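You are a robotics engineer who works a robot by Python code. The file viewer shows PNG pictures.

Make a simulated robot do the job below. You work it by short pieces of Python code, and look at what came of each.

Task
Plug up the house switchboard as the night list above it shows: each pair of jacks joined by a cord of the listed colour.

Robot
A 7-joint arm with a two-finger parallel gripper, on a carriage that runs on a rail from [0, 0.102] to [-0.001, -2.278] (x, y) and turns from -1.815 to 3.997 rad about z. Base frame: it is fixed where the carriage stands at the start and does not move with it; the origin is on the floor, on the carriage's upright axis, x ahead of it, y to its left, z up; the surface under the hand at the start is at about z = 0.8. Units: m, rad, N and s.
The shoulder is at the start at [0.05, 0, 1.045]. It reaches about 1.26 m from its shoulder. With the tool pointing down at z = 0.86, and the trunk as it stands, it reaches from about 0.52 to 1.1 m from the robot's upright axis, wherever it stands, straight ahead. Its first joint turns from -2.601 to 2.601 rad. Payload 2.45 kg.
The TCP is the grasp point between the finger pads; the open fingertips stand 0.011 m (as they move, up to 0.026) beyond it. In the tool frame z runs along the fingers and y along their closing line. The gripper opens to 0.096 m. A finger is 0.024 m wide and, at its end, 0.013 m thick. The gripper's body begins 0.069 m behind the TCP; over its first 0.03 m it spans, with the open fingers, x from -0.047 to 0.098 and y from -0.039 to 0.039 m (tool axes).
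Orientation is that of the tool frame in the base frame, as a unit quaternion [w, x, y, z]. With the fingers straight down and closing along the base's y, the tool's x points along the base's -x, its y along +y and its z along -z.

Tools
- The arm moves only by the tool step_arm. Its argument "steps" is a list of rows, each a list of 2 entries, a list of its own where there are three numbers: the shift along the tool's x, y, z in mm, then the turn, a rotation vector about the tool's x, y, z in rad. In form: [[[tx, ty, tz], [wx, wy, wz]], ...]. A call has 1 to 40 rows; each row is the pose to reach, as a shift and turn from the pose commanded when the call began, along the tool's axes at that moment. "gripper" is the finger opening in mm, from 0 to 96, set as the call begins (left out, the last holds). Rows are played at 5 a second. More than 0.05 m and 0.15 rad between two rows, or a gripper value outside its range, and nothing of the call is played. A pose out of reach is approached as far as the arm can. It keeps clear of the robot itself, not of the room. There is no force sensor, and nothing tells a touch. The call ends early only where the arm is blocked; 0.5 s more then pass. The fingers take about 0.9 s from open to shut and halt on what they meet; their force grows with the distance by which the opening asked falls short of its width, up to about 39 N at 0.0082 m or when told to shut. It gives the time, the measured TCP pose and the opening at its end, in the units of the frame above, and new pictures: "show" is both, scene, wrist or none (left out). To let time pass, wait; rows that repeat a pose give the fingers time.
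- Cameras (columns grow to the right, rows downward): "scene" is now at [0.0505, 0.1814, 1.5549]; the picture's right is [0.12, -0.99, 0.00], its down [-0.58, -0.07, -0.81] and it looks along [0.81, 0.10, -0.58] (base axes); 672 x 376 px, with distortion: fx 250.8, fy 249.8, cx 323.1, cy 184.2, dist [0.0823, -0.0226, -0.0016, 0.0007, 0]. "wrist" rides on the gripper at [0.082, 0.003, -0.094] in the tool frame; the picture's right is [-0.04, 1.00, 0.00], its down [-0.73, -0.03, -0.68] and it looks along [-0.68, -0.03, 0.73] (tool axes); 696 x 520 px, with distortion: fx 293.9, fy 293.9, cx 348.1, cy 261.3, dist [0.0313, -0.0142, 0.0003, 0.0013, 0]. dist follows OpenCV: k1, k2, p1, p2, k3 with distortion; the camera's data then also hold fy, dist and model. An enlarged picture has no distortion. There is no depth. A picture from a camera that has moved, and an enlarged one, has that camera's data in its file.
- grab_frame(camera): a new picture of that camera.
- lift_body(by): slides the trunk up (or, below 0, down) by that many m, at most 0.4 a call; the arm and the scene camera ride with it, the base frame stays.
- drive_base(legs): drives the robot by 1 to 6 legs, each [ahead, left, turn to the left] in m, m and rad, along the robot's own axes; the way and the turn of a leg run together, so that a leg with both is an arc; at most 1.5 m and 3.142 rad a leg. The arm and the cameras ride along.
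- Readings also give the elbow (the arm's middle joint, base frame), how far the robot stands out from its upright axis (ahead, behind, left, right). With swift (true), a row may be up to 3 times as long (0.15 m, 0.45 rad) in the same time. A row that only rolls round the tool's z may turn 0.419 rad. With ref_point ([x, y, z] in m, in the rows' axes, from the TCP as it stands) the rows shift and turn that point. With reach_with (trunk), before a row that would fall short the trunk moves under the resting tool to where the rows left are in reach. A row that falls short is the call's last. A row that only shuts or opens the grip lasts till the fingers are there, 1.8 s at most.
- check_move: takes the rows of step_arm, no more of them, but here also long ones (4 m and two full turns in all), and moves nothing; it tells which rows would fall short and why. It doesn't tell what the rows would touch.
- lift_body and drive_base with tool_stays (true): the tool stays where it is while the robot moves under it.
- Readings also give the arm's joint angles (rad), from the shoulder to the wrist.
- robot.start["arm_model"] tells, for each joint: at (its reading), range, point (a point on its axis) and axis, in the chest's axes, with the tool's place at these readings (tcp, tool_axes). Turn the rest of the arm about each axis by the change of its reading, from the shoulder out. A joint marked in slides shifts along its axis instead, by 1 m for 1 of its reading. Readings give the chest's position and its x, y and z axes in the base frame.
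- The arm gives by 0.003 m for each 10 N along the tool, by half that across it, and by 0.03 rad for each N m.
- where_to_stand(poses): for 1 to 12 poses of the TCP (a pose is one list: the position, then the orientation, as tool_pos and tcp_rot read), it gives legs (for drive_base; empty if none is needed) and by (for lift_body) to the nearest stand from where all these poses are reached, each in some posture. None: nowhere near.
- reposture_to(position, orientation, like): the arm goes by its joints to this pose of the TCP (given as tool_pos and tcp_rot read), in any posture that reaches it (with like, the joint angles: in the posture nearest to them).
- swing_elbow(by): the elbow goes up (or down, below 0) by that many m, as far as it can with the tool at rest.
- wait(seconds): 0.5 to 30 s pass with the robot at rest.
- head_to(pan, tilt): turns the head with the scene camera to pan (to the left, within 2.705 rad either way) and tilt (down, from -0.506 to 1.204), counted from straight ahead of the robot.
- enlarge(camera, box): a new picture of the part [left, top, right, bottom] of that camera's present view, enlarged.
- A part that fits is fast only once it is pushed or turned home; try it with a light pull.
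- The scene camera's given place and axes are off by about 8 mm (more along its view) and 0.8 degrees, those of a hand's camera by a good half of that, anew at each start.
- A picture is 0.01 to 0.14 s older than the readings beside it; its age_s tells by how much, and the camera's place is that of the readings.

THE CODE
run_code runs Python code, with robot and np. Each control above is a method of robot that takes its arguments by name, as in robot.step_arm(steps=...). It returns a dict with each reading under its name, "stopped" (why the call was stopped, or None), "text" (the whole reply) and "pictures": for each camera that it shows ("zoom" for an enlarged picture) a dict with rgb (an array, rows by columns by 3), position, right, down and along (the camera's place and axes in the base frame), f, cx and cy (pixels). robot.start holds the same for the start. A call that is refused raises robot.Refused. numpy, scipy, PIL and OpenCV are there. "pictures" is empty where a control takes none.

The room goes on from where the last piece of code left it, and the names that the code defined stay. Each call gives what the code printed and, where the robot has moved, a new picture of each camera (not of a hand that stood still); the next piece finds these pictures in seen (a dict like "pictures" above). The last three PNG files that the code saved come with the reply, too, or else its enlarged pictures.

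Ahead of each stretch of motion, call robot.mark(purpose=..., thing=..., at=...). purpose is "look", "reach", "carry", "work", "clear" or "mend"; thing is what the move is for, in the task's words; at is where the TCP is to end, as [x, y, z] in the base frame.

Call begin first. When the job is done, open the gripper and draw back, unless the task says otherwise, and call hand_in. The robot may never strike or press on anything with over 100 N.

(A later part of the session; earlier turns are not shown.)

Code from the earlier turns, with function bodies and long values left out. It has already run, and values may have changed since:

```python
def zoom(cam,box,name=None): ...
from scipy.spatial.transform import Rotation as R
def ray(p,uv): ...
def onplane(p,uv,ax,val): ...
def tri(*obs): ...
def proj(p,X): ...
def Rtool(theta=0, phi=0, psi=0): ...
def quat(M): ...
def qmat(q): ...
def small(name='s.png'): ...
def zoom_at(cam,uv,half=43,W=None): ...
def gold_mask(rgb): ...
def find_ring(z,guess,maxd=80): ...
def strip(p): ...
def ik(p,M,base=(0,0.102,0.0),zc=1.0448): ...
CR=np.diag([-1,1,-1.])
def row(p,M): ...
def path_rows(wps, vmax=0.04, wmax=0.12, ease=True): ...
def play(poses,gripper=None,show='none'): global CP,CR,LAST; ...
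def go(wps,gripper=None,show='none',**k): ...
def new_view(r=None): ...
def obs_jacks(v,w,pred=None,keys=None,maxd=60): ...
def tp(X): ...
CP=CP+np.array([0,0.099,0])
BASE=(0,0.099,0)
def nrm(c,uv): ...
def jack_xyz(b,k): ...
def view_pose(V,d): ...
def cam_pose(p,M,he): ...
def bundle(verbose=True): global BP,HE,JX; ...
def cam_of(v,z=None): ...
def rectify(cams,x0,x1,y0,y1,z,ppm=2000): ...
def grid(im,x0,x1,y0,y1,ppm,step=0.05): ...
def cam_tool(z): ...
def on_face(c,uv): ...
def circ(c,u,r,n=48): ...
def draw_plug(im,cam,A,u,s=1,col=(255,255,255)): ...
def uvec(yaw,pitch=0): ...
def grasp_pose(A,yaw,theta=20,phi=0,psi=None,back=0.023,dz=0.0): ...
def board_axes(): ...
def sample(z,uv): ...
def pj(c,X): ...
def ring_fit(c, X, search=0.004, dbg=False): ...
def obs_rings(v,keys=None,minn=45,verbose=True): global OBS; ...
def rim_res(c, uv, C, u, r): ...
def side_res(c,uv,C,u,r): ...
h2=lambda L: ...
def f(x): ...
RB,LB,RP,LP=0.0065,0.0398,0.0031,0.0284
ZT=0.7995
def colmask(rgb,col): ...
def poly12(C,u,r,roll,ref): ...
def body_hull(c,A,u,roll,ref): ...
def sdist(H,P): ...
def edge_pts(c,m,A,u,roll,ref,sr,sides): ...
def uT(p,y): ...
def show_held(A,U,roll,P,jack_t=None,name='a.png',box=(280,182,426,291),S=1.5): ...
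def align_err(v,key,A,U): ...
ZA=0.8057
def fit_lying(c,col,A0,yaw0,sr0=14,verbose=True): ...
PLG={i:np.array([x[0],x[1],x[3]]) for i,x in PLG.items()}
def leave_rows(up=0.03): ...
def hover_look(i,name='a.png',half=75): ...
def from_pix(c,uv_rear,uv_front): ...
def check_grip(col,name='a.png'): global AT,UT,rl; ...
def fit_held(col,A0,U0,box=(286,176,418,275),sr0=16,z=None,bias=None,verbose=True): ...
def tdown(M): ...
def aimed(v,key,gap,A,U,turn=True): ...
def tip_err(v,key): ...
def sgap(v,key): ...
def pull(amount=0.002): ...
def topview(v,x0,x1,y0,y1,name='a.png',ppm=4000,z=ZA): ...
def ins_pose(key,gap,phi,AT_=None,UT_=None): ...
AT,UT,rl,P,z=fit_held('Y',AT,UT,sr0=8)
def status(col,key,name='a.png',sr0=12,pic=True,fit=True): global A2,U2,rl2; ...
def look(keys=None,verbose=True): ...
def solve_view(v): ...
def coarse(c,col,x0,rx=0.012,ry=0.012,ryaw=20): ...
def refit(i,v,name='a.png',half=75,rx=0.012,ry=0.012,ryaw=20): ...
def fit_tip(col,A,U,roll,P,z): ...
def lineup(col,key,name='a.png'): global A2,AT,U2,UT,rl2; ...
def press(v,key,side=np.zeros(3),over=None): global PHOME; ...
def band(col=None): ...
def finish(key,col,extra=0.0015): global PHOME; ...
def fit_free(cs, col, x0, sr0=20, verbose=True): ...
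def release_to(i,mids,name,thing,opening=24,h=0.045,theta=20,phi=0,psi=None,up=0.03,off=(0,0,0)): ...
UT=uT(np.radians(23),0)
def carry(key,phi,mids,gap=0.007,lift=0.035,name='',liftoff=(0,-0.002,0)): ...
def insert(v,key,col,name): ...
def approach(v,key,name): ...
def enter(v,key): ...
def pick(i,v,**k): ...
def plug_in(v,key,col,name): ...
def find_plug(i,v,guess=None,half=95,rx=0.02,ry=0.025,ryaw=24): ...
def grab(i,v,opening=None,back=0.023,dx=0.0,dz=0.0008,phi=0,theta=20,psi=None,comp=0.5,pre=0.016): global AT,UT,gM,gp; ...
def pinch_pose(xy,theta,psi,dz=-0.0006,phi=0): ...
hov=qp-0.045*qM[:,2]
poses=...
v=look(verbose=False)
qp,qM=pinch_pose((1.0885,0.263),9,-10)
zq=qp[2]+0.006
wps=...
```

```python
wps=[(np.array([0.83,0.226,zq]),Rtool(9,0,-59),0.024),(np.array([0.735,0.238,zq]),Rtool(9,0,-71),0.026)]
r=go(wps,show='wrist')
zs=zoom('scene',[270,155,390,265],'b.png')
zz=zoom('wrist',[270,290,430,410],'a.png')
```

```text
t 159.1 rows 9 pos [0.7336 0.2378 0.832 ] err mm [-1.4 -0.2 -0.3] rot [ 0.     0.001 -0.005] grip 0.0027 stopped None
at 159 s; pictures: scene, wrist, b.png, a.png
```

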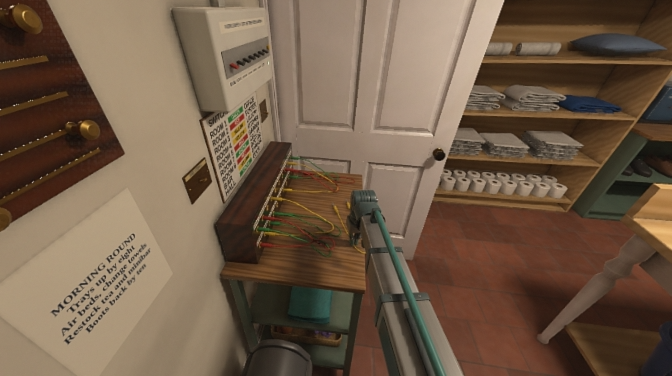

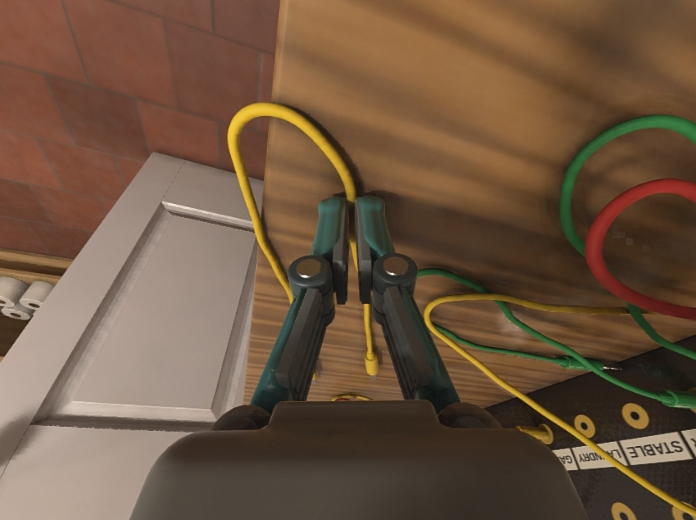

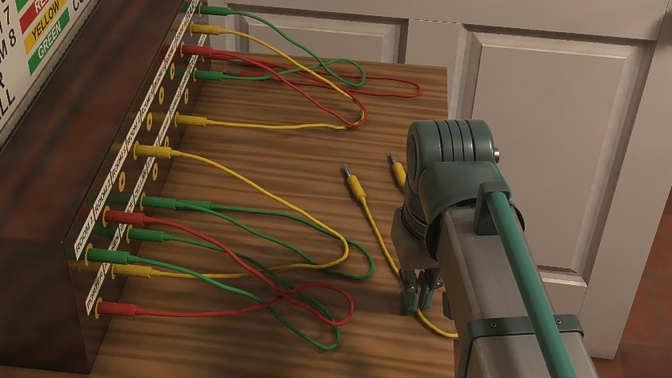

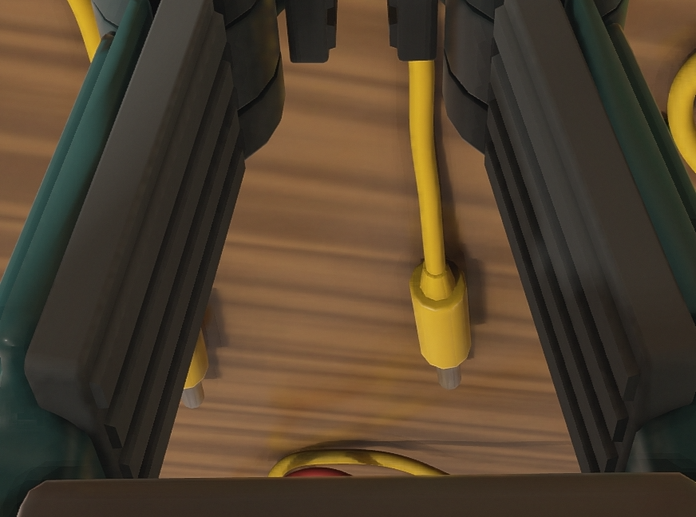

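```python
v=look(verbose=False)
c=cam_of(v,zz);A,yw=from_pix(c,(439,288),(445,340));print(A,np.degrees(yw))
sc,x0=coarse(c,'Y',np.array([A[0],A[1],yw]),0.012,0.012,12);x=fit_lying(c,'Y',x0,x0[2],sr0=12);PLG[15]=x[:3]
print(onplane(c,(183,362),2,ZA))
r=go([(np.array([0.733,0.25,qp[2]+0.002]),Rtool(9,0,-73),0.012)])
def release_cord_to(i,name,thing,opening=24,h=0.045):
    gp,gM,s=grasp_pose(PLG[i],PLG[i][2],back=0.022,dz=0.0008);hov=gp-h*gM[:,2]
    up=CP+[0.004,0,0.035]
    robot.mark(purpose='clear',thing=name,at=list(map(float,up)))
    r=play([(CP,CR)],gripper=opening)
    poses=path_rows([(up,CR,0.025),((up+hov)/2+[0,0,0.02],R.from_matrix([CR,gM]).mean().as_matrix()),(hov,gM,0.035)])
    print('Lmax',max(ik(p,M,BASE)['L'] for p,M in poses))
    robot.mark(purpose='reach',thing=thing,at=list(map(float,gp)))
    return play(poses,show='wrist')
r=release_cord_to(15,'far yellow cord','yellow cord plug')
v=look(verbose=False);sc=refit(15,v,rx=0.015,ry=0.015)
zs=zoom('scene',[270,155,390,265],'b.png')
```

```text
view 100 n 2 dev mm [-1.48  0.05 -0.06] rad [ 0.0006  0.0006 -0.0035] maxres 0.2
[0.9428 0.327  0.8057] -67.31833300323622
Y A [0.9445 0.3271] yaw -67.6 n 24 8 20 med 0.60 mean 0.14
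[0.9777 0.2679 0.8057]
t 159.9 rows 2 pos [0.7312 0.2502 0.8278] err mm [-1.8  0.2 -0.5] rot [-0.001  0.003 -0.005] grip 0.0027 stopped None
t 160.7 rows 1 pos [0.7312 0.2504 0.8278] err mm [-1.8  0.4 -0.5] rot [-0.001  0.003 -0.005] grip 0.0239 stopped None
Lmax 0.8054
t 162.9 rows 8 pos [0.902  0.3106 0.8704] err mm [-0.4  0.9 -0.3] rot [-0.002  0.002 -0.001] grip 0.0239 stopped None
view 101 n 8 dev mm [-1.04  0.61 -0.04] rad [-0.0009  0.004  -0.    ] maxres 0.6
15 score 1.00 Y A [0.9463 0.3293] yaw -68.2 n 28 10 54 med 0.64 mean 0.43
at 163 s; pictures: scene, wrist, a.png, b.png
```

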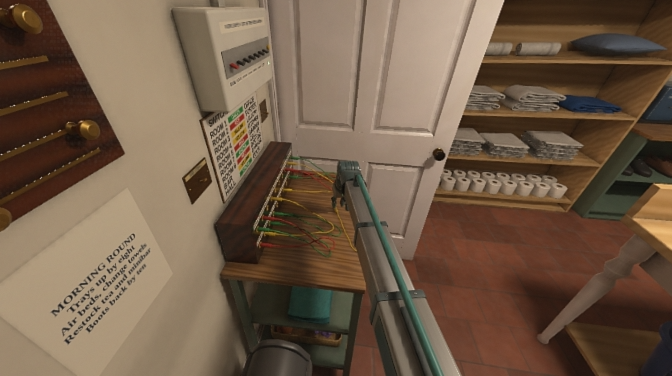

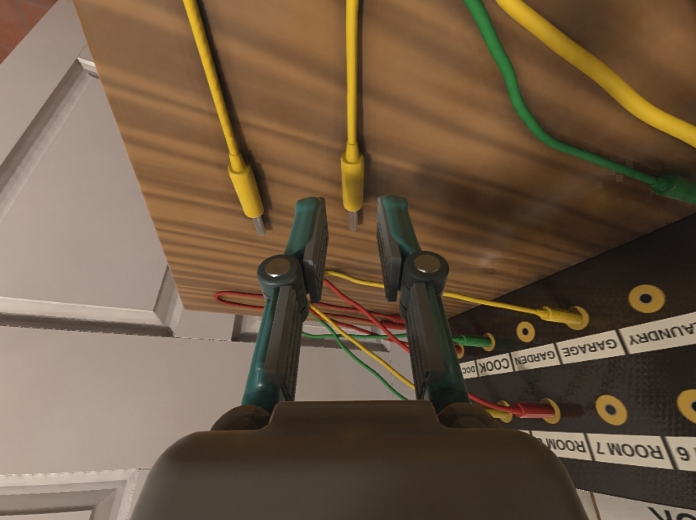

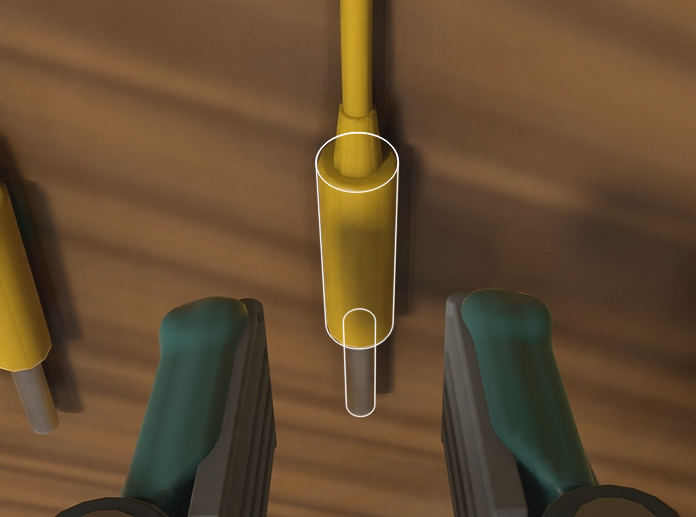

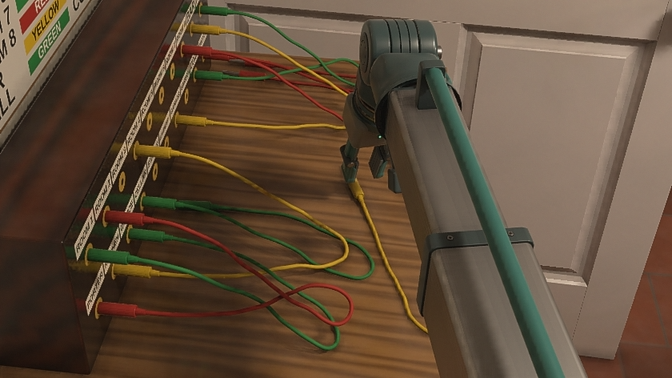

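```python
v=pick(15,v,back=0.022)
key=('U',2)
r=carry(key,0,[(np.array([0.895,0.385,0.95]),Rtool(20,0,-46)),(np.array([0.80,0.46,0.99]),Rtool(20,0,-12))],lift=0.04,liftoff=(0.002,0.006,0),name='yellow cord plug to ROOM 3 jack')
v=lineup('Y',key)
zs=zoom('scene',[290,155,390,255],'b.png')
```

```text
t 164.1 rows 5 pos [0.9177 0.3189 0.8287] err mm [-1.2  1.1  0.3] rot [-0.001  0.003  0.003] grip 0.0239 stopped None
t 165.1 rows 1 pos [0.919  0.3186 0.8293] err mm [0.1 0.8 0.9] rot [ 0.001  0.001 -0.003] grip 0.0131 stopped None
view 102 n 6 dev mm [0.08 0.66 0.35] rad [-0.0005  0.0019 -0.0035] maxres 0.8
expected [-20.57   0.3   31.61]
held A mm [-19.94   0.06  31.67] pitch deg 20.54 yaw -0.02 n 58 24 9 rms 0.29
held A mm [-21.42   0.06  33.27] pitch deg 19.51 yaw 0.24 n 57 21 10 rms 0.40
plug front [0.9482 0.3302 0.8047] axis [0.9281 0.3723 0.0065]
Lmax 0.8328
t 168.7 rows 16 pos [0.7602 0.5042 0.9526] err mm [-0.3 -0.6  1.1] rot [ 0.003  0.001 -0.003] grip 0.0131 stopped None
view 103 n 14 dev mm [ 0.59 -0.37 -0.35] rad [ 0.0033  0.0004 -0.0039] maxres 1.9
held A mm [-19.49  -0.04  31.27] pitch deg 20.80 yaw -0.47 n 58 27 7 rms 0.17
tip edge off 4.9 px (sd 0.5) -> 0.1; A [-20.7   -0.03  32.5 ] pitch 19.43 yaw -0.43
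tip - jack mm (x,y,z) [ 1.23 -8.24  0.27] axis lean deg (x,z) [0.89 0.27]
aim err [ 1.23 -8.24  0.97]
at 169 s; pictures: scene, wrist, c.png, a.png, b.png
```

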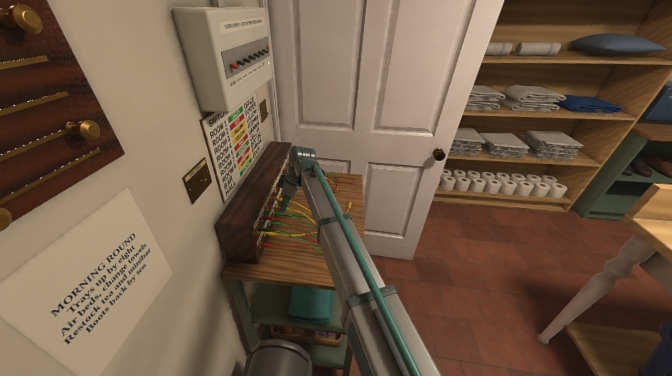

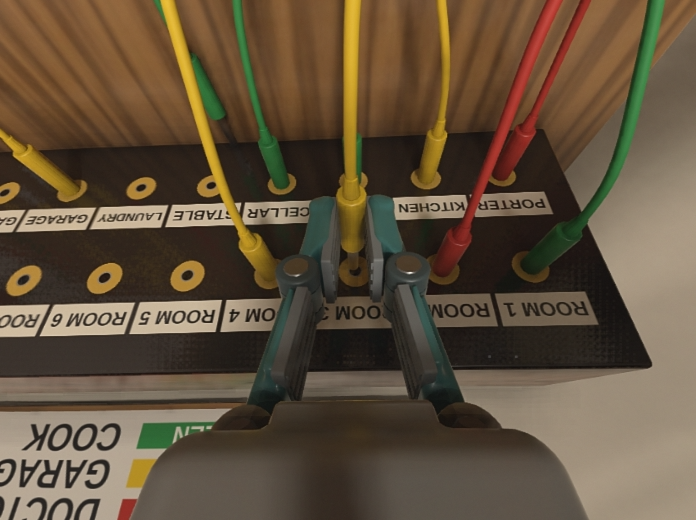

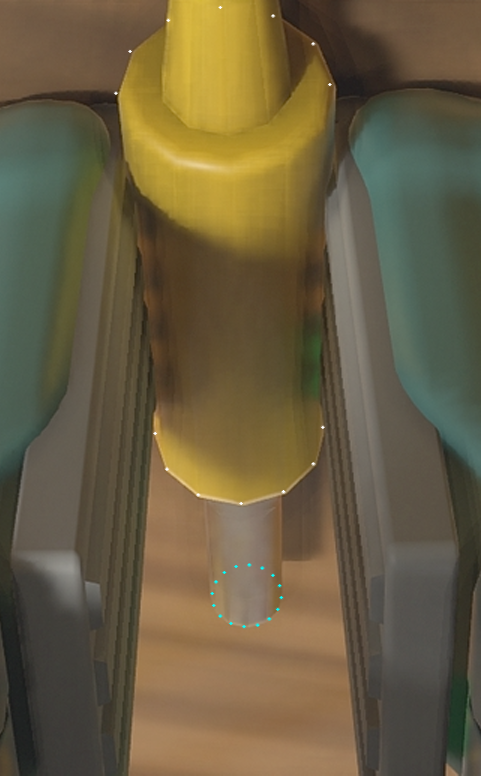

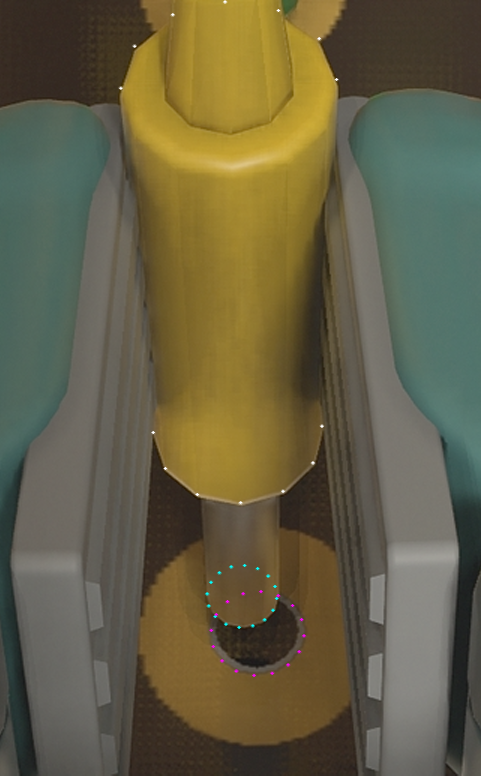

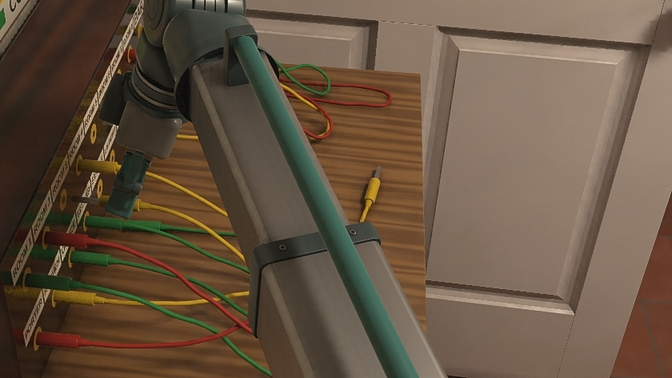

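```python
v,ok=plug_in(v,key,'Y','yellow cord plug into ROOM 3 jack')
zs=zoom('scene',[310,165,380,235],'c.png')
```

```text
t 169.4 rows 1 pos [0.7605 0.5102 0.9499] err mm [ 1.2 -0.1 -0.6] rot [ 0.003  0.001 -0.003] grip 0.0131 stopped None
view 104 n 14 dev mm [ 1.19 -1.07 -0.28] rad [ 0.0032  0.0007 -0.0044] maxres 1.1
tip err [ 0.62 -3.5   0.06]
t 170.4 rows 3 pos [0.7582 0.5198 0.9503] err mm [-0.2  0.  -0.1] rot [ 0.005 -0.002 -0.011] grip 0.0131 stopped None
view 105 n 12 dev mm [ 1.23 -0.35 -0.47] rad [ 0.0025 -0.0011 -0.0074] maxres 1.3
tip - jack mm (x,y,z) [-0.03  6.7  -0.93] axis lean deg (x,z) [1.09 0.23]
shoulder gap mm 21.69 (by first grip fit 21.69)
t 172.0 rows 5 pos [0.759  0.5435 0.95  ] err mm [ 0.7 -3.7 -0.4] rot [-0.005 -0.004 -0.008] grip 0.0131 stopped None
view 106 n 12 dev mm [ 1.55 -4.95 -0.33] rad [-0.0053 -0.0022 -0.0085] maxres 1.0
tip - jack mm (x,y,z) [ 0.37 29.38 -1.24] axis lean deg (x,z) [ 1.16 -0.22]
shoulder gap mm -0.99 (by first grip fit -0.99)
band 61.81655556962028 give mm 5.0
view 107 n 12 dev mm [ 1.55 -4.95 -0.33] rad [-0.0053 -0.0022 -0.0085] maxres 1.0
t 172.5 rows 2 pos [0.759  0.5435 0.9497] err mm [ 0.7  3.4 -0.7] rot [ 0.    -0.006 -0.009] grip 0.0131 stopped None
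view 108 n 12 dev mm [ 1.56  2.34 -0.67] rad [ 0.002  -0.0024 -0.008 ] maxres 1.1
tip - jack mm (x,y,z) [ 0.36 29.7  -1.16] axis lean deg (x,z) [1.13 0.2 ]
shoulder gap mm -1.31 (by first grip fit -1.31)
ring edge / shoulder px [564. 502.] [564. 502.] [564. 502.]
holds True
at 173 s; pictures: scene, wrist, b.png, a.png, c.png
```

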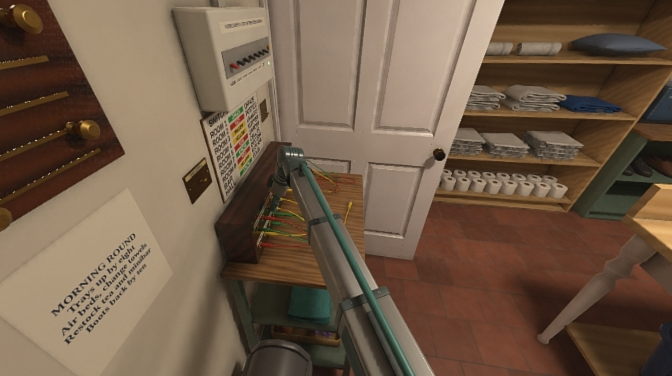

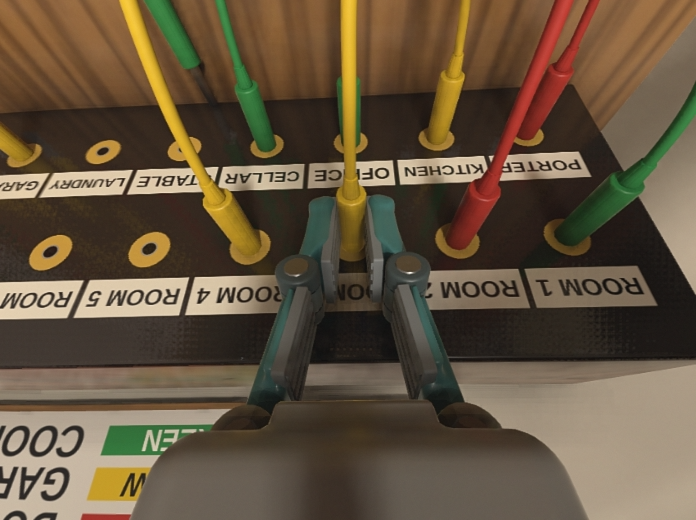

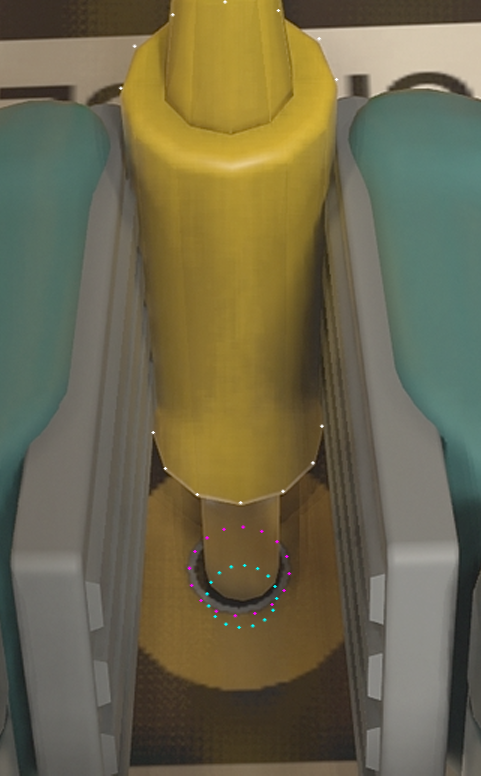

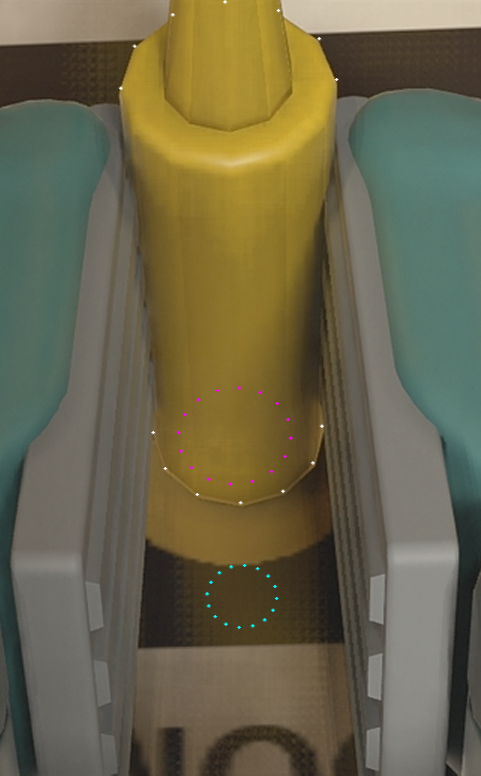

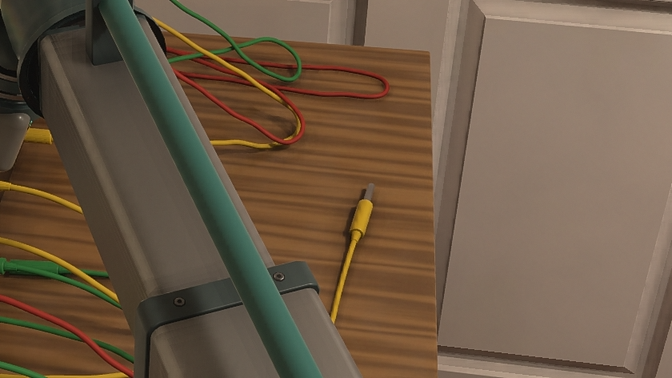

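```python
ref=onplane(zs,(385,86),2,0.802);off=np.array([1.172,0.239,0.802])-ref;print(ref,off)
A,yw=from_pix(zs,(358,232),(366,204));A=A+off*0.85;print(A,np.degrees(yw))
PLG[16]=np.array([A[0],A[1],yw])
r=release_to(16,[(np.array([0.81,0.43,1.01]),Rtool(20,0,-25))],'yellow cord plug in ROOM 3 jack','other yellow cord plug',opening=25,h=0.045)
v=look(verbose=False);sc=refit(16,v,half=90,rx=0.02,ry=0.02)
```

```text
[1.1351 0.2476 0.802 ] [ 0.0369 -0.0086  0.    ]
[0.9817 0.2533 0.8057] -98.46691848082858
t 173.3 rows 1 pos [0.7569 0.5394 0.9489] err mm [-1.4 -0.7 -1.5] rot [ 0.005 -0.001  0.002] grip 0.0243 stopped None
Lmax 0.8323
t 177.9 rows 20 pos [0.9355 0.2591 0.8712] err mm [-1.2 -0.9  0.5] rot [-0.003  0.001 -0.005] grip 0.0243 stopped None
view 109 n 0 dev mm [-0.95 -0.87  0.43] rad [-0.003   0.0005 -0.0046] maxres -1.0
16 score 1.00 Y A [0.9808 0.2559] yaw -99.7 n 23 8 46 med 0.35 mean 0.04
at 178 s; pictures: scene, wrist, a.png
```

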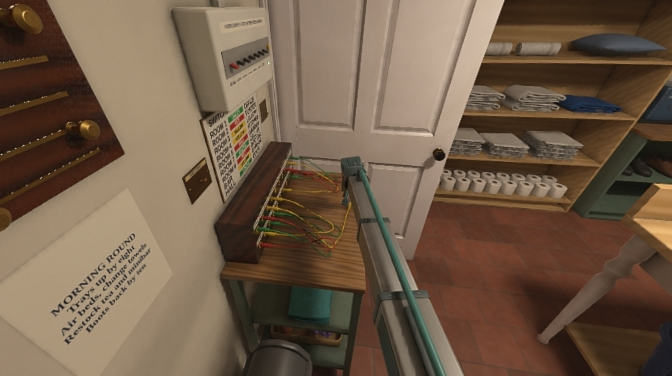

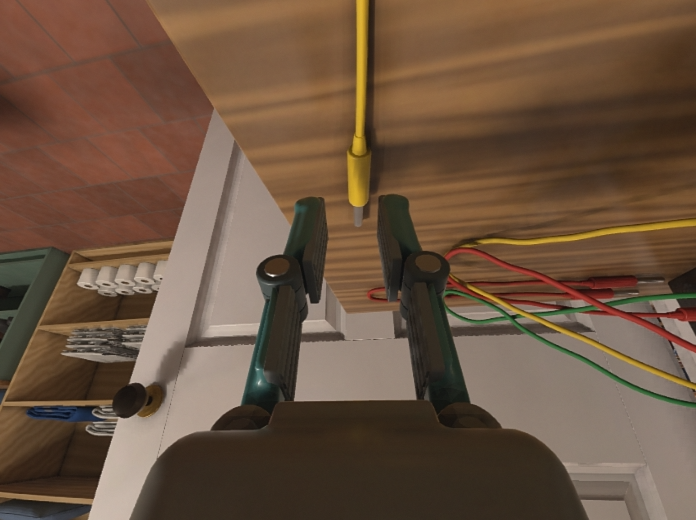

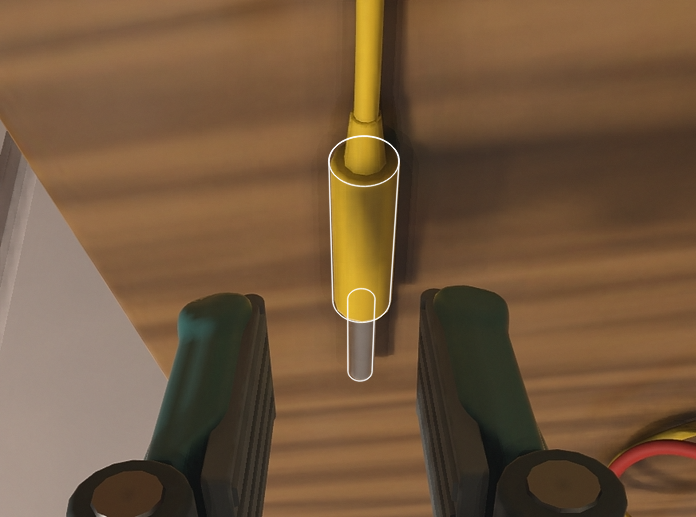

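```python
v=pick(16,v,back=0.022)
key=('L',5)
r=carry(key,0,[(np.array([0.962,0.335,0.895]),Rtool(20,0,-52)),(np.array([0.936,0.44,0.885]),Rtool(20,0,-10))],lift=0.035,liftoff=(0.002,0.006,0),name='yellow cord plug to LAUNDRY jack')
v=lineup('Y',key)
zs=zoom('scene',[270,155,390,265],'b.png')
```

```text
t 179.3 rows 5 pos [0.9505 0.2627 0.8286] err mm [-1.   1.3  0.2] rot [-0.003  0.002 -0.   ] grip 0.0243 stopped None
t 180.1 rows 1 pos [0.9502 0.2631 0.8283] err mm [-1.3  1.7 -0.1] rot [-0.    -0.    -0.002] grip 0.0125 stopped None
view 110 n 0 dev mm [-1.04  1.61 -0.05] rad [-0.0003 -0.     -0.0016] maxres -1.0
expected [-20.57   0.3   31.61]
held A mm [-22.07   0.23  32.32] pitch deg 20.95 yaw 0.36 n 57 20 14 rms 0.56
held A mm [-21.79   0.24  32.03] pitch deg 21.17 yaw 0.37 n 57 25 13 rms 0.46
plug front [0.9815 0.2579 0.8057] axis [ 0.9863 -0.1635 -0.0203]
Lmax 0.9538
t 184.5 rows 20 pos [0.9296 0.5039 0.8713] err mm [ 0.9 -0.4  0. ] rot [ 0.005  0.004 -0.008] grip 0.0125 stopped None
view 111 n 12 dev mm [ 0.64 -0.71 -0.11] rad [ 0.0021  0.0038 -0.0057] maxres 1.6
held A mm [-23.     0.13  33.48] pitch deg 20.02 yaw -0.15 n 57 28 11 rms 0.24
tip edge off 2.4 px (sd 0.4) -> 0.1; A [-23.67   0.12  34.16] pitch 19.29 yaw -0.16
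tip - jack mm (x,y,z) [ 1.32 -5.16 -0.45] axis lean deg (x,z) [0.86 2.  ]
aim err [ 1.32 -5.16  0.25]
at 184 s; pictures: scene, wrist, c.png, a.png, b.png
```

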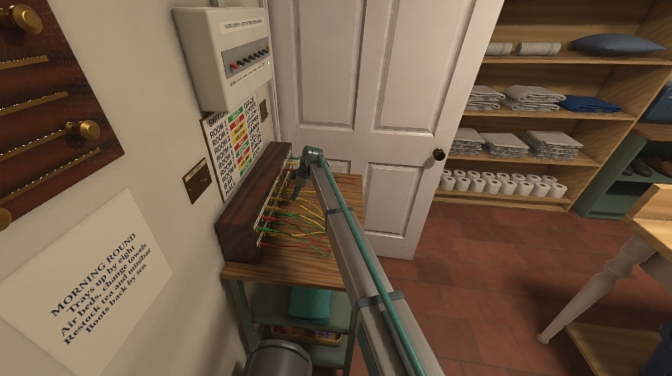

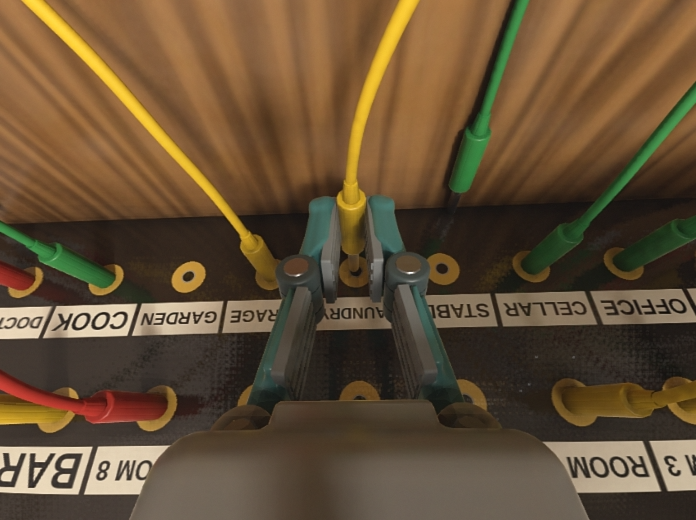

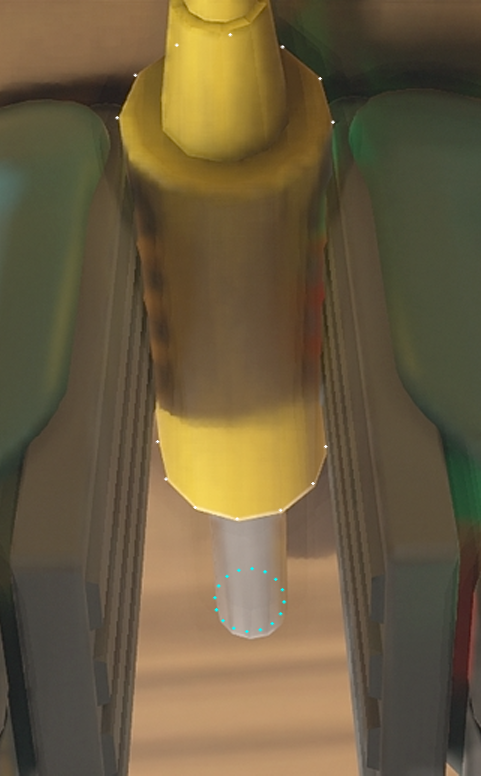

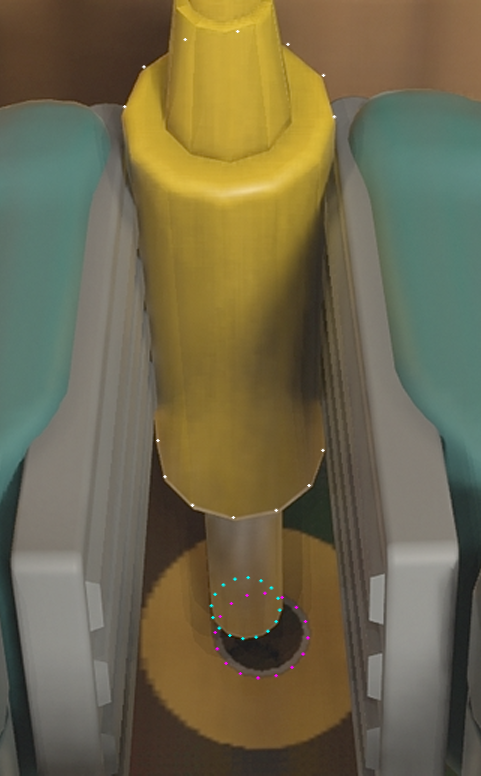

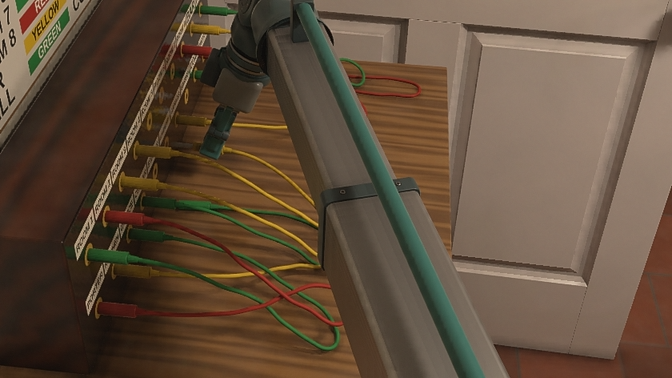

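```python
def square(v,key,name,pitch,yaw=0.0):
    global AT,UT
    tip=AT+LP*UT;UT=uT(np.radians(pitch),np.radians(yaw));AT=tip-LP*UT
    robot.mark(purpose='work',thing=name,at=list(map(float,aimed(v,key,-LP,AT,UT)[0])))
    p1,M1=aimed(v,key,0.003,AT,UT,turn=True)
    r=play([(p1,M1)],show='wrist');v=look(verbose=False);print('tip err',np.round(tip_err(v,key),2));return v
v=square(v,key,'yellow cord plug into LAUNDRY jack',20.0)
v,ok=plug_in(v,key,'Y','yellow cord plug into LAUNDRY jack')
```

```text
t 185.2 rows 1 pos [0.929  0.5065 0.8732] err mm [ 0.9 -0.4  0.8] rot [ 0.001  0.001 -0.002] grip 0.0125 stopped None
view 112 n 12 dev mm [ 0.8  -0.11 -0.09] rad [ 0.0008  0.0013 -0.0012] maxres 2.0
tip err [-0.06 -2.43 -0.06]
t 186.2 rows 3 pos [0.9284 0.5154 0.8715] err mm [ 0.5  0.  -1. ] rot [-0.002  0.001 -0.002] grip 0.0125 stopped None
view 113 n 11 dev mm [ 1.1  -0.86 -0.4 ] rad [-0.0013  0.0009 -0.0014] maxres 1.1
tip - jack mm (x,y,z) [ 0.01  5.2  -1.15] axis lean deg (x,z) [-0.25 -0.2 ]
shoulder gap mm 23.20 (by first grip fit 23.20)
t 187.8 rows 5 pos [0.9287 0.5402 0.8732] err mm [ 0.8 -4.6  0.7] rot [-0.012  0.002 -0.001] grip 0.0125 stopped None
view 114 n 11 dev mm [ 1.19 -4.8   0.02] rad [-0.0117  0.0022 -0.0013] maxres 1.6
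tip - jack mm (x,y,z) [ 0.06 30.4  -1.37] axis lean deg (x,z) [-0.26 -0.79]
shoulder gap mm -2.01 (by first grip fit -2.01)
band 53.01418718302159 give mm 4.8
view 115 n 11 dev mm [ 1.18 -4.8   0.02] rad [-0.0117  0.0022 -0.0013] maxres 1.9
t 188.5 rows 2 pos [0.9287 0.5401 0.8728] err mm [0.8 2.3 0.3] rot [-0.003 -0.001 -0.002] grip 0.0125 stopped None
view 116 n 11 dev mm [ 1.14  2.22 -0.38] rad [-0.0035  0.0006 -0.0013] maxres 1.4
tip - jack mm (x,y,z) [ 0.06 30.62 -1.26] axis lean deg (x,z) [-0.25 -0.32]
shoulder gap mm -2.22 (by first grip fit -2.22)
ring edge / shoulder px [574. 521.] [574. 521.] [576. 521.]
holds True
at 188 s; pictures: scene, wrist, b.png, a.png
```

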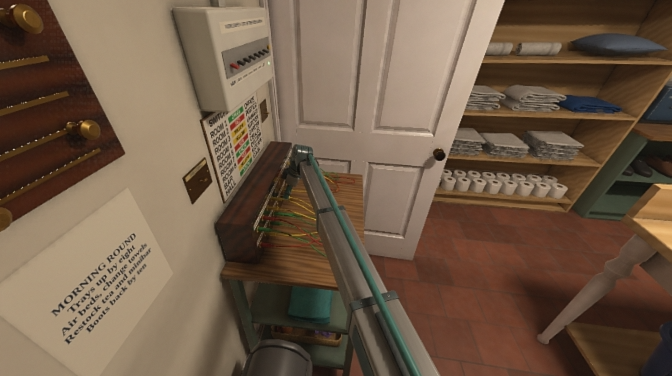

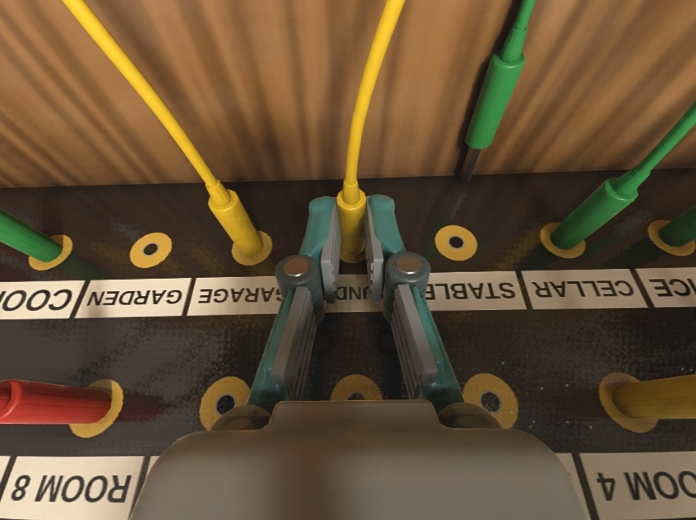

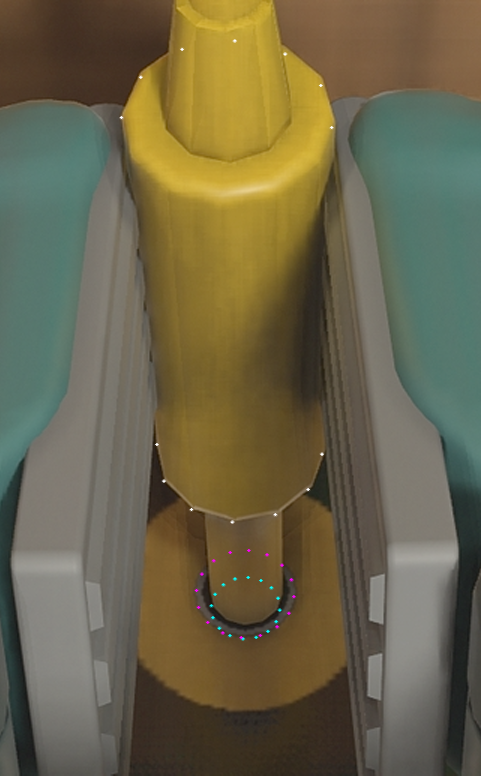

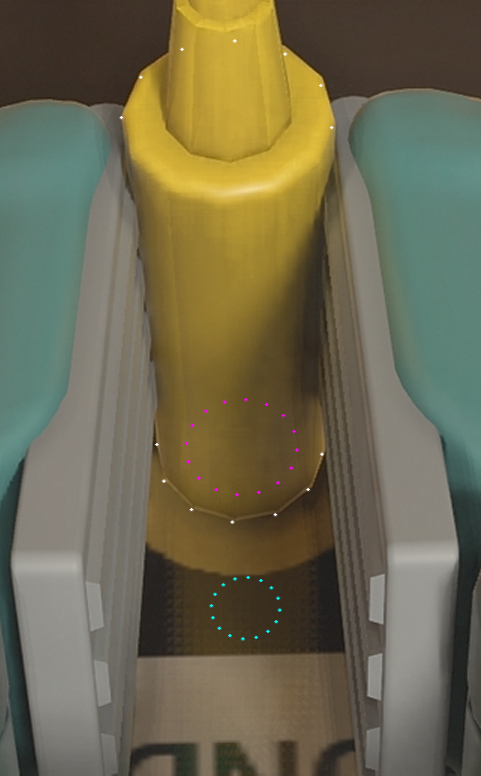

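```python
def pinch_pose(xy,theta,psi,dz=-0.0006,phi=0,cx=None):
    M=Rtool(theta,phi,psi)
    low=min((M@np.array([sx*0.012,sy,0.0258]))[2] for sx in (-1,1) for sy in (-0.008,0.008))
    c=M@np.array([cx if cx is not None else 0.003,0,0.0245])
    return np.array([xy[0]-c[0],xy[1]-c[1],ZT-low+dz]),M
qp,qM=pinch_pose((1.168,0.2395),22,-93,cx=0.008);print(qp,ik(qp,qM,BASE))
hov=qp-0.04*qM[:,2]
robot.mark(purpose='clear',thing='yellow cord plug in LAUNDRY jack',at=list(map(float,leave_rows()[0])))
r=play([(CP,CR)],gripper=22)
poses=path_rows([leave_rows(0.035),(np.array([0.945,0.42,0.955]),Rtool(20,0,-14)),(np.array([1.04,0.275,0.94]),Rtool(21,0,-62)),(hov+[-0.012,0.0,0.02],qM),(hov,qM,0.03)],vmax=0.046,wmax=0.135)
print(max(ik(p,M,BASE)['L'] for p,M in poses))
robot.mark(purpose='reach',thing='loop of the far red cord',at=list(map(float,qp)))
r=play(poses,show='wrist')
v=look(verbose=False)
topview(v,1.11,1.25,0.2,0.34,'a.png',ppm=4500,z=0.802)
```

```text
[1.1662 0.2396 0.8273] {'L': np.float64(1.0454), 'q1': np.float64(-0.139), 'q2': np.float64(1.555), 'q5': np.float64(-0.077), 'q6': np.float64(-1.178)}
t 189.2 rows 1 pos [0.9294 0.5378 0.8733] err mm [1.5 0.  0.8] rot [-0.002 -0.002 -0.005] grip 0.0217 stopped None
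1.0308
t 193.7 rows 20 pos [1.1484 0.2391 0.8645] err mm [-2.9 -1.3  0.1] rot [ 0.002  0.006 -0.   ] grip 0.0217 stopped None
view 117 n 0 dev mm [-2.33 -1.23  0.07] rad [ 0.0019  0.0049 -0.0002] maxres -1.0
at 194 s; pictures: scene, wrist, a.png
```

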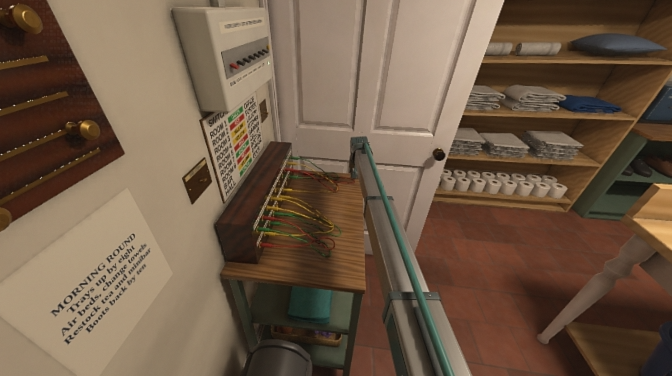

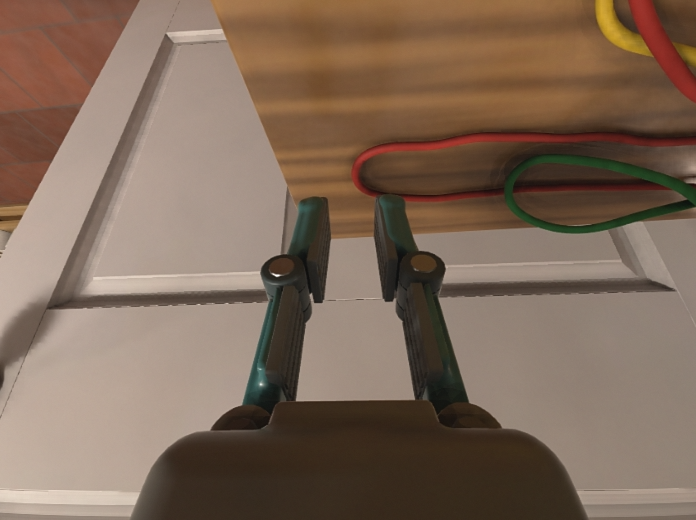

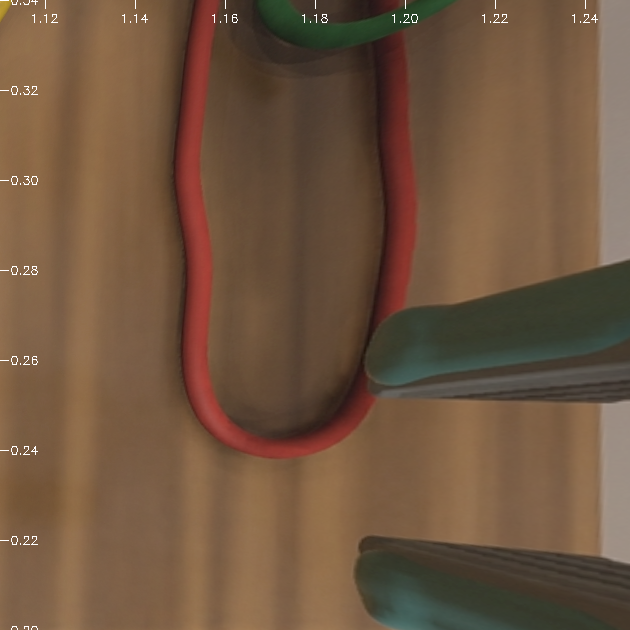

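```python
qp,qM=pinch_pose((1.1705,0.2405),22,-91,cx=0.008,dz=-0.0012);print(qp,ik(qp,qM,BASE))
r=go([(qp-0.014*qM[:,2],qM,0.02),(qp,qM,0.01)],gripper=17)
r=play([(qp,qM)],gripper=0,show='wrist')
z=zoom('wrist',[280,160,426,269],'a.png')
```

```text
[1.1687 0.2405 0.8267] {'L': np.float64(1.0476), 'q1': np.float64(-0.137), 'q2': np.float64(1.554), 'q5': np.float64(-0.062), 'q6': np.float64(-1.175)}
t 194.8 rows 4 pos [1.1659 0.2404 0.8287] err mm [-2.8 -0.1  2. ] rot [ 0.003  0.002 -0.   ] grip 0.0163 stopped None
t 195.8 rows 1 pos [1.1669 0.2386 0.8281] err mm [-1.8 -1.9  1.4] rot [-0.     0.002 -0.003] grip 0.0028 stopped None
at 196 s; pictures: scene, wrist, a.png
```

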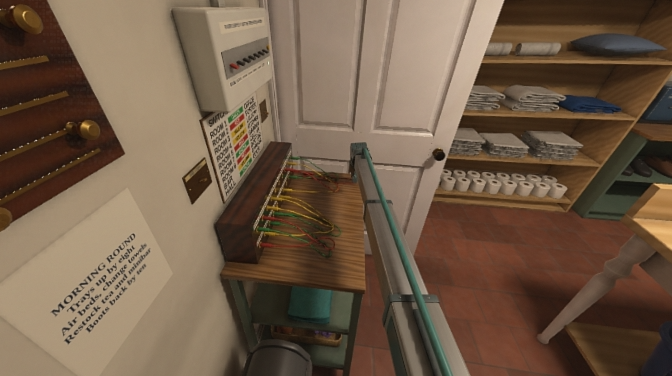

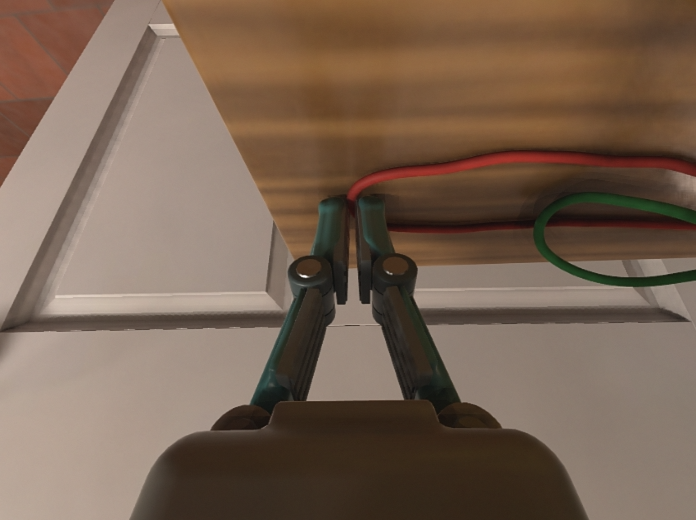

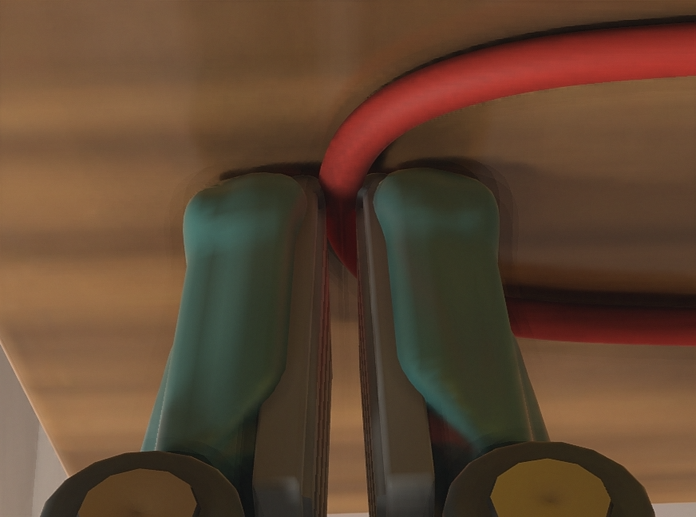

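```python
zq=qp[2]+0.006
wps=[(np.array([1.15,0.222,zq]),Rtool(22,0,-94),0.016),(np.array([1.07,0.19,zq]),Rtool(22,0,-108),0.024),(np.array([0.95,0.188,zq]),Rtool(22,0,-122),0.026)]
robot.mark(purpose='carry',thing='far red cord, drawn into reach',at=[0.72,0.22,float(zq)])
r=go(wps,show='wrist')
zs=zoom('scene',[270,150,380,235],'b.png')
```

```text
t 198.6 rows 11 pos [0.9515 0.188  0.8301] err mm [ 1.5 -0.  -2.6] rot [ 0.004  0.004 -0.007] grip 0.0028 stopped None
at 199 s; pictures: scene, wrist, b.png
```

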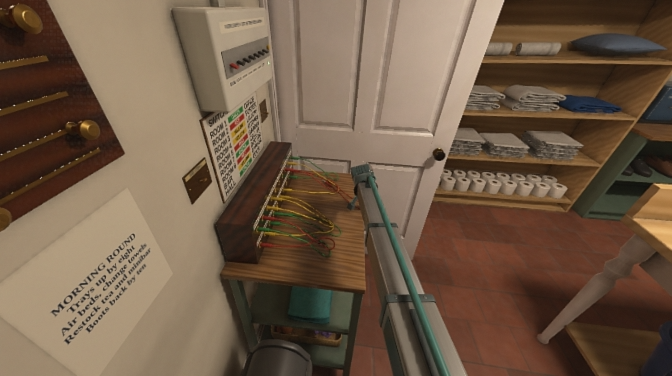

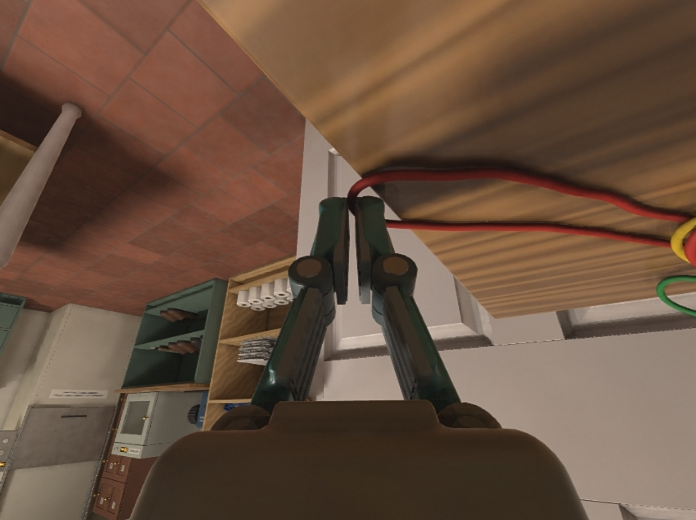

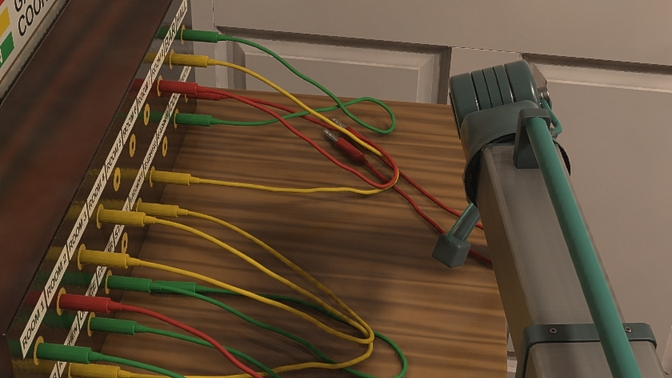

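```python
wps=[(np.array([0.83,0.188,zq+0.003]),Rtool(22,0,-133),0.024),(np.array([0.70,0.205,zq+0.003]),Rtool(22,0,-143),0.026)]
r=go(wps,show='wrist')
zs=zoom('scene',[270,155,390,265],'b.png')
```

```text
t 201.5 rows 12 pos [0.7    0.2053 0.8343] err mm [ 0.   0.3 -1.4] rot [-0.001  0.004 -0.003] grip 0.0028 stopped None
at 201 s; pictures: scene, wrist, b.png
```

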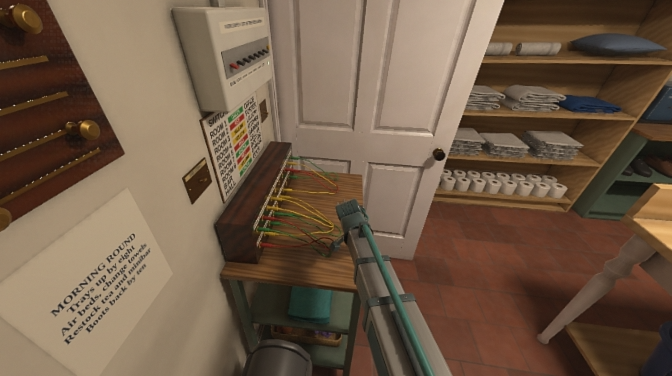

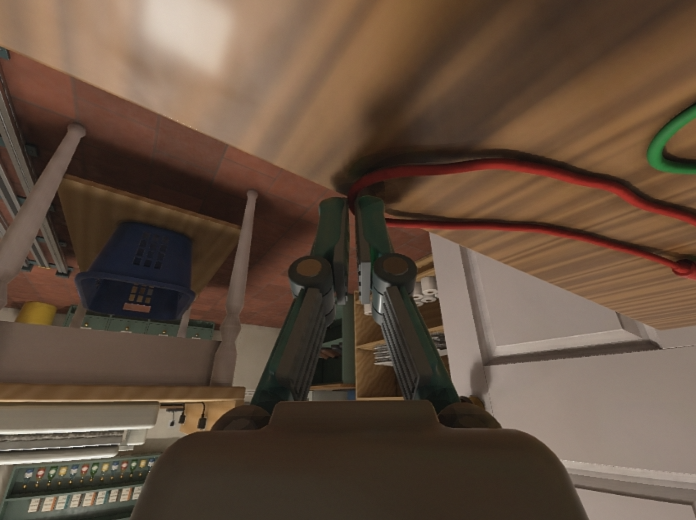

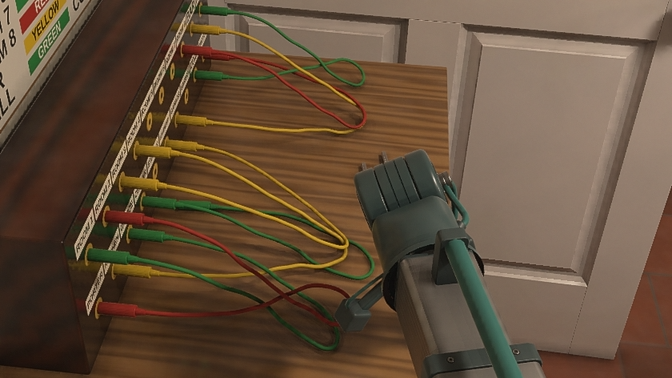

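```python
so=np.array([0.032,-0.006,0])
t1=onplane(zs,(362,164),2,ZA)+so;t2=onplane(zs,(383,155),2,ZA)+so;print(t1,t2)
yw=np.radians(-72);PLG[17]=np.r_[(t1-0.029*uvec(yw))[:2],yw];PLG[18]=np.r_[(t2-0.029*uvec(yw))[:2],yw]
r=go([(np.array([0.70,0.217,qp[2]+0.004]),Rtool(22,0,-143),0.012)])
r=release_cord_to(17,'far red cord','red cord plug',opening=22,h=0.045)
v=look(verbose=False);sc=refit(17,v,half=90,rx=0.02,ry=0.012);refit(18,v,None,half=90,rx=0.02,ry=0.012)
topview(v,0.88,1.06,0.22,0.38,'b.png',ppm=3500)
```

```text
[0.9766 0.3137 0.8057] [0.999  0.2866 0.8057]
t 202.3 rows 2 pos [0.6982 0.2166 0.83  ] err mm [-1.8 -0.4 -0.7] rot [-0.001 -0.003 -0.002] grip 0.0028 stopped None
t 202.8 rows 1 pos [0.6983 0.2167 0.8299] err mm [-1.7 -0.3 -0.8] rot [-0.001 -0.003 -0.002] grip 0.0217 stopped None
Lmax 0.8037
t 206.3 rows 14 pos [0.9047 0.2894 0.8698] err mm [-1.  -1.3 -0.9] rot [-0.002 -0.005  0.002] grip 0.0217 stopped None
view 118 n 8 dev mm [-0.48 -0.54 -0.48] rad [-0.0014 -0.0035  0.0016] maxres 0.8
17 score 0.99 R A [0.954  0.3077] yaw -82.9 n 22 9 44 med 0.24 mean 0.14
18 score 0.68 R A [0.9462 0.2747] yaw -86.8 n 18 0 18 med 1.40 mean -0.06
at 206 s; pictures: scene, wrist, a.png, b.png
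```

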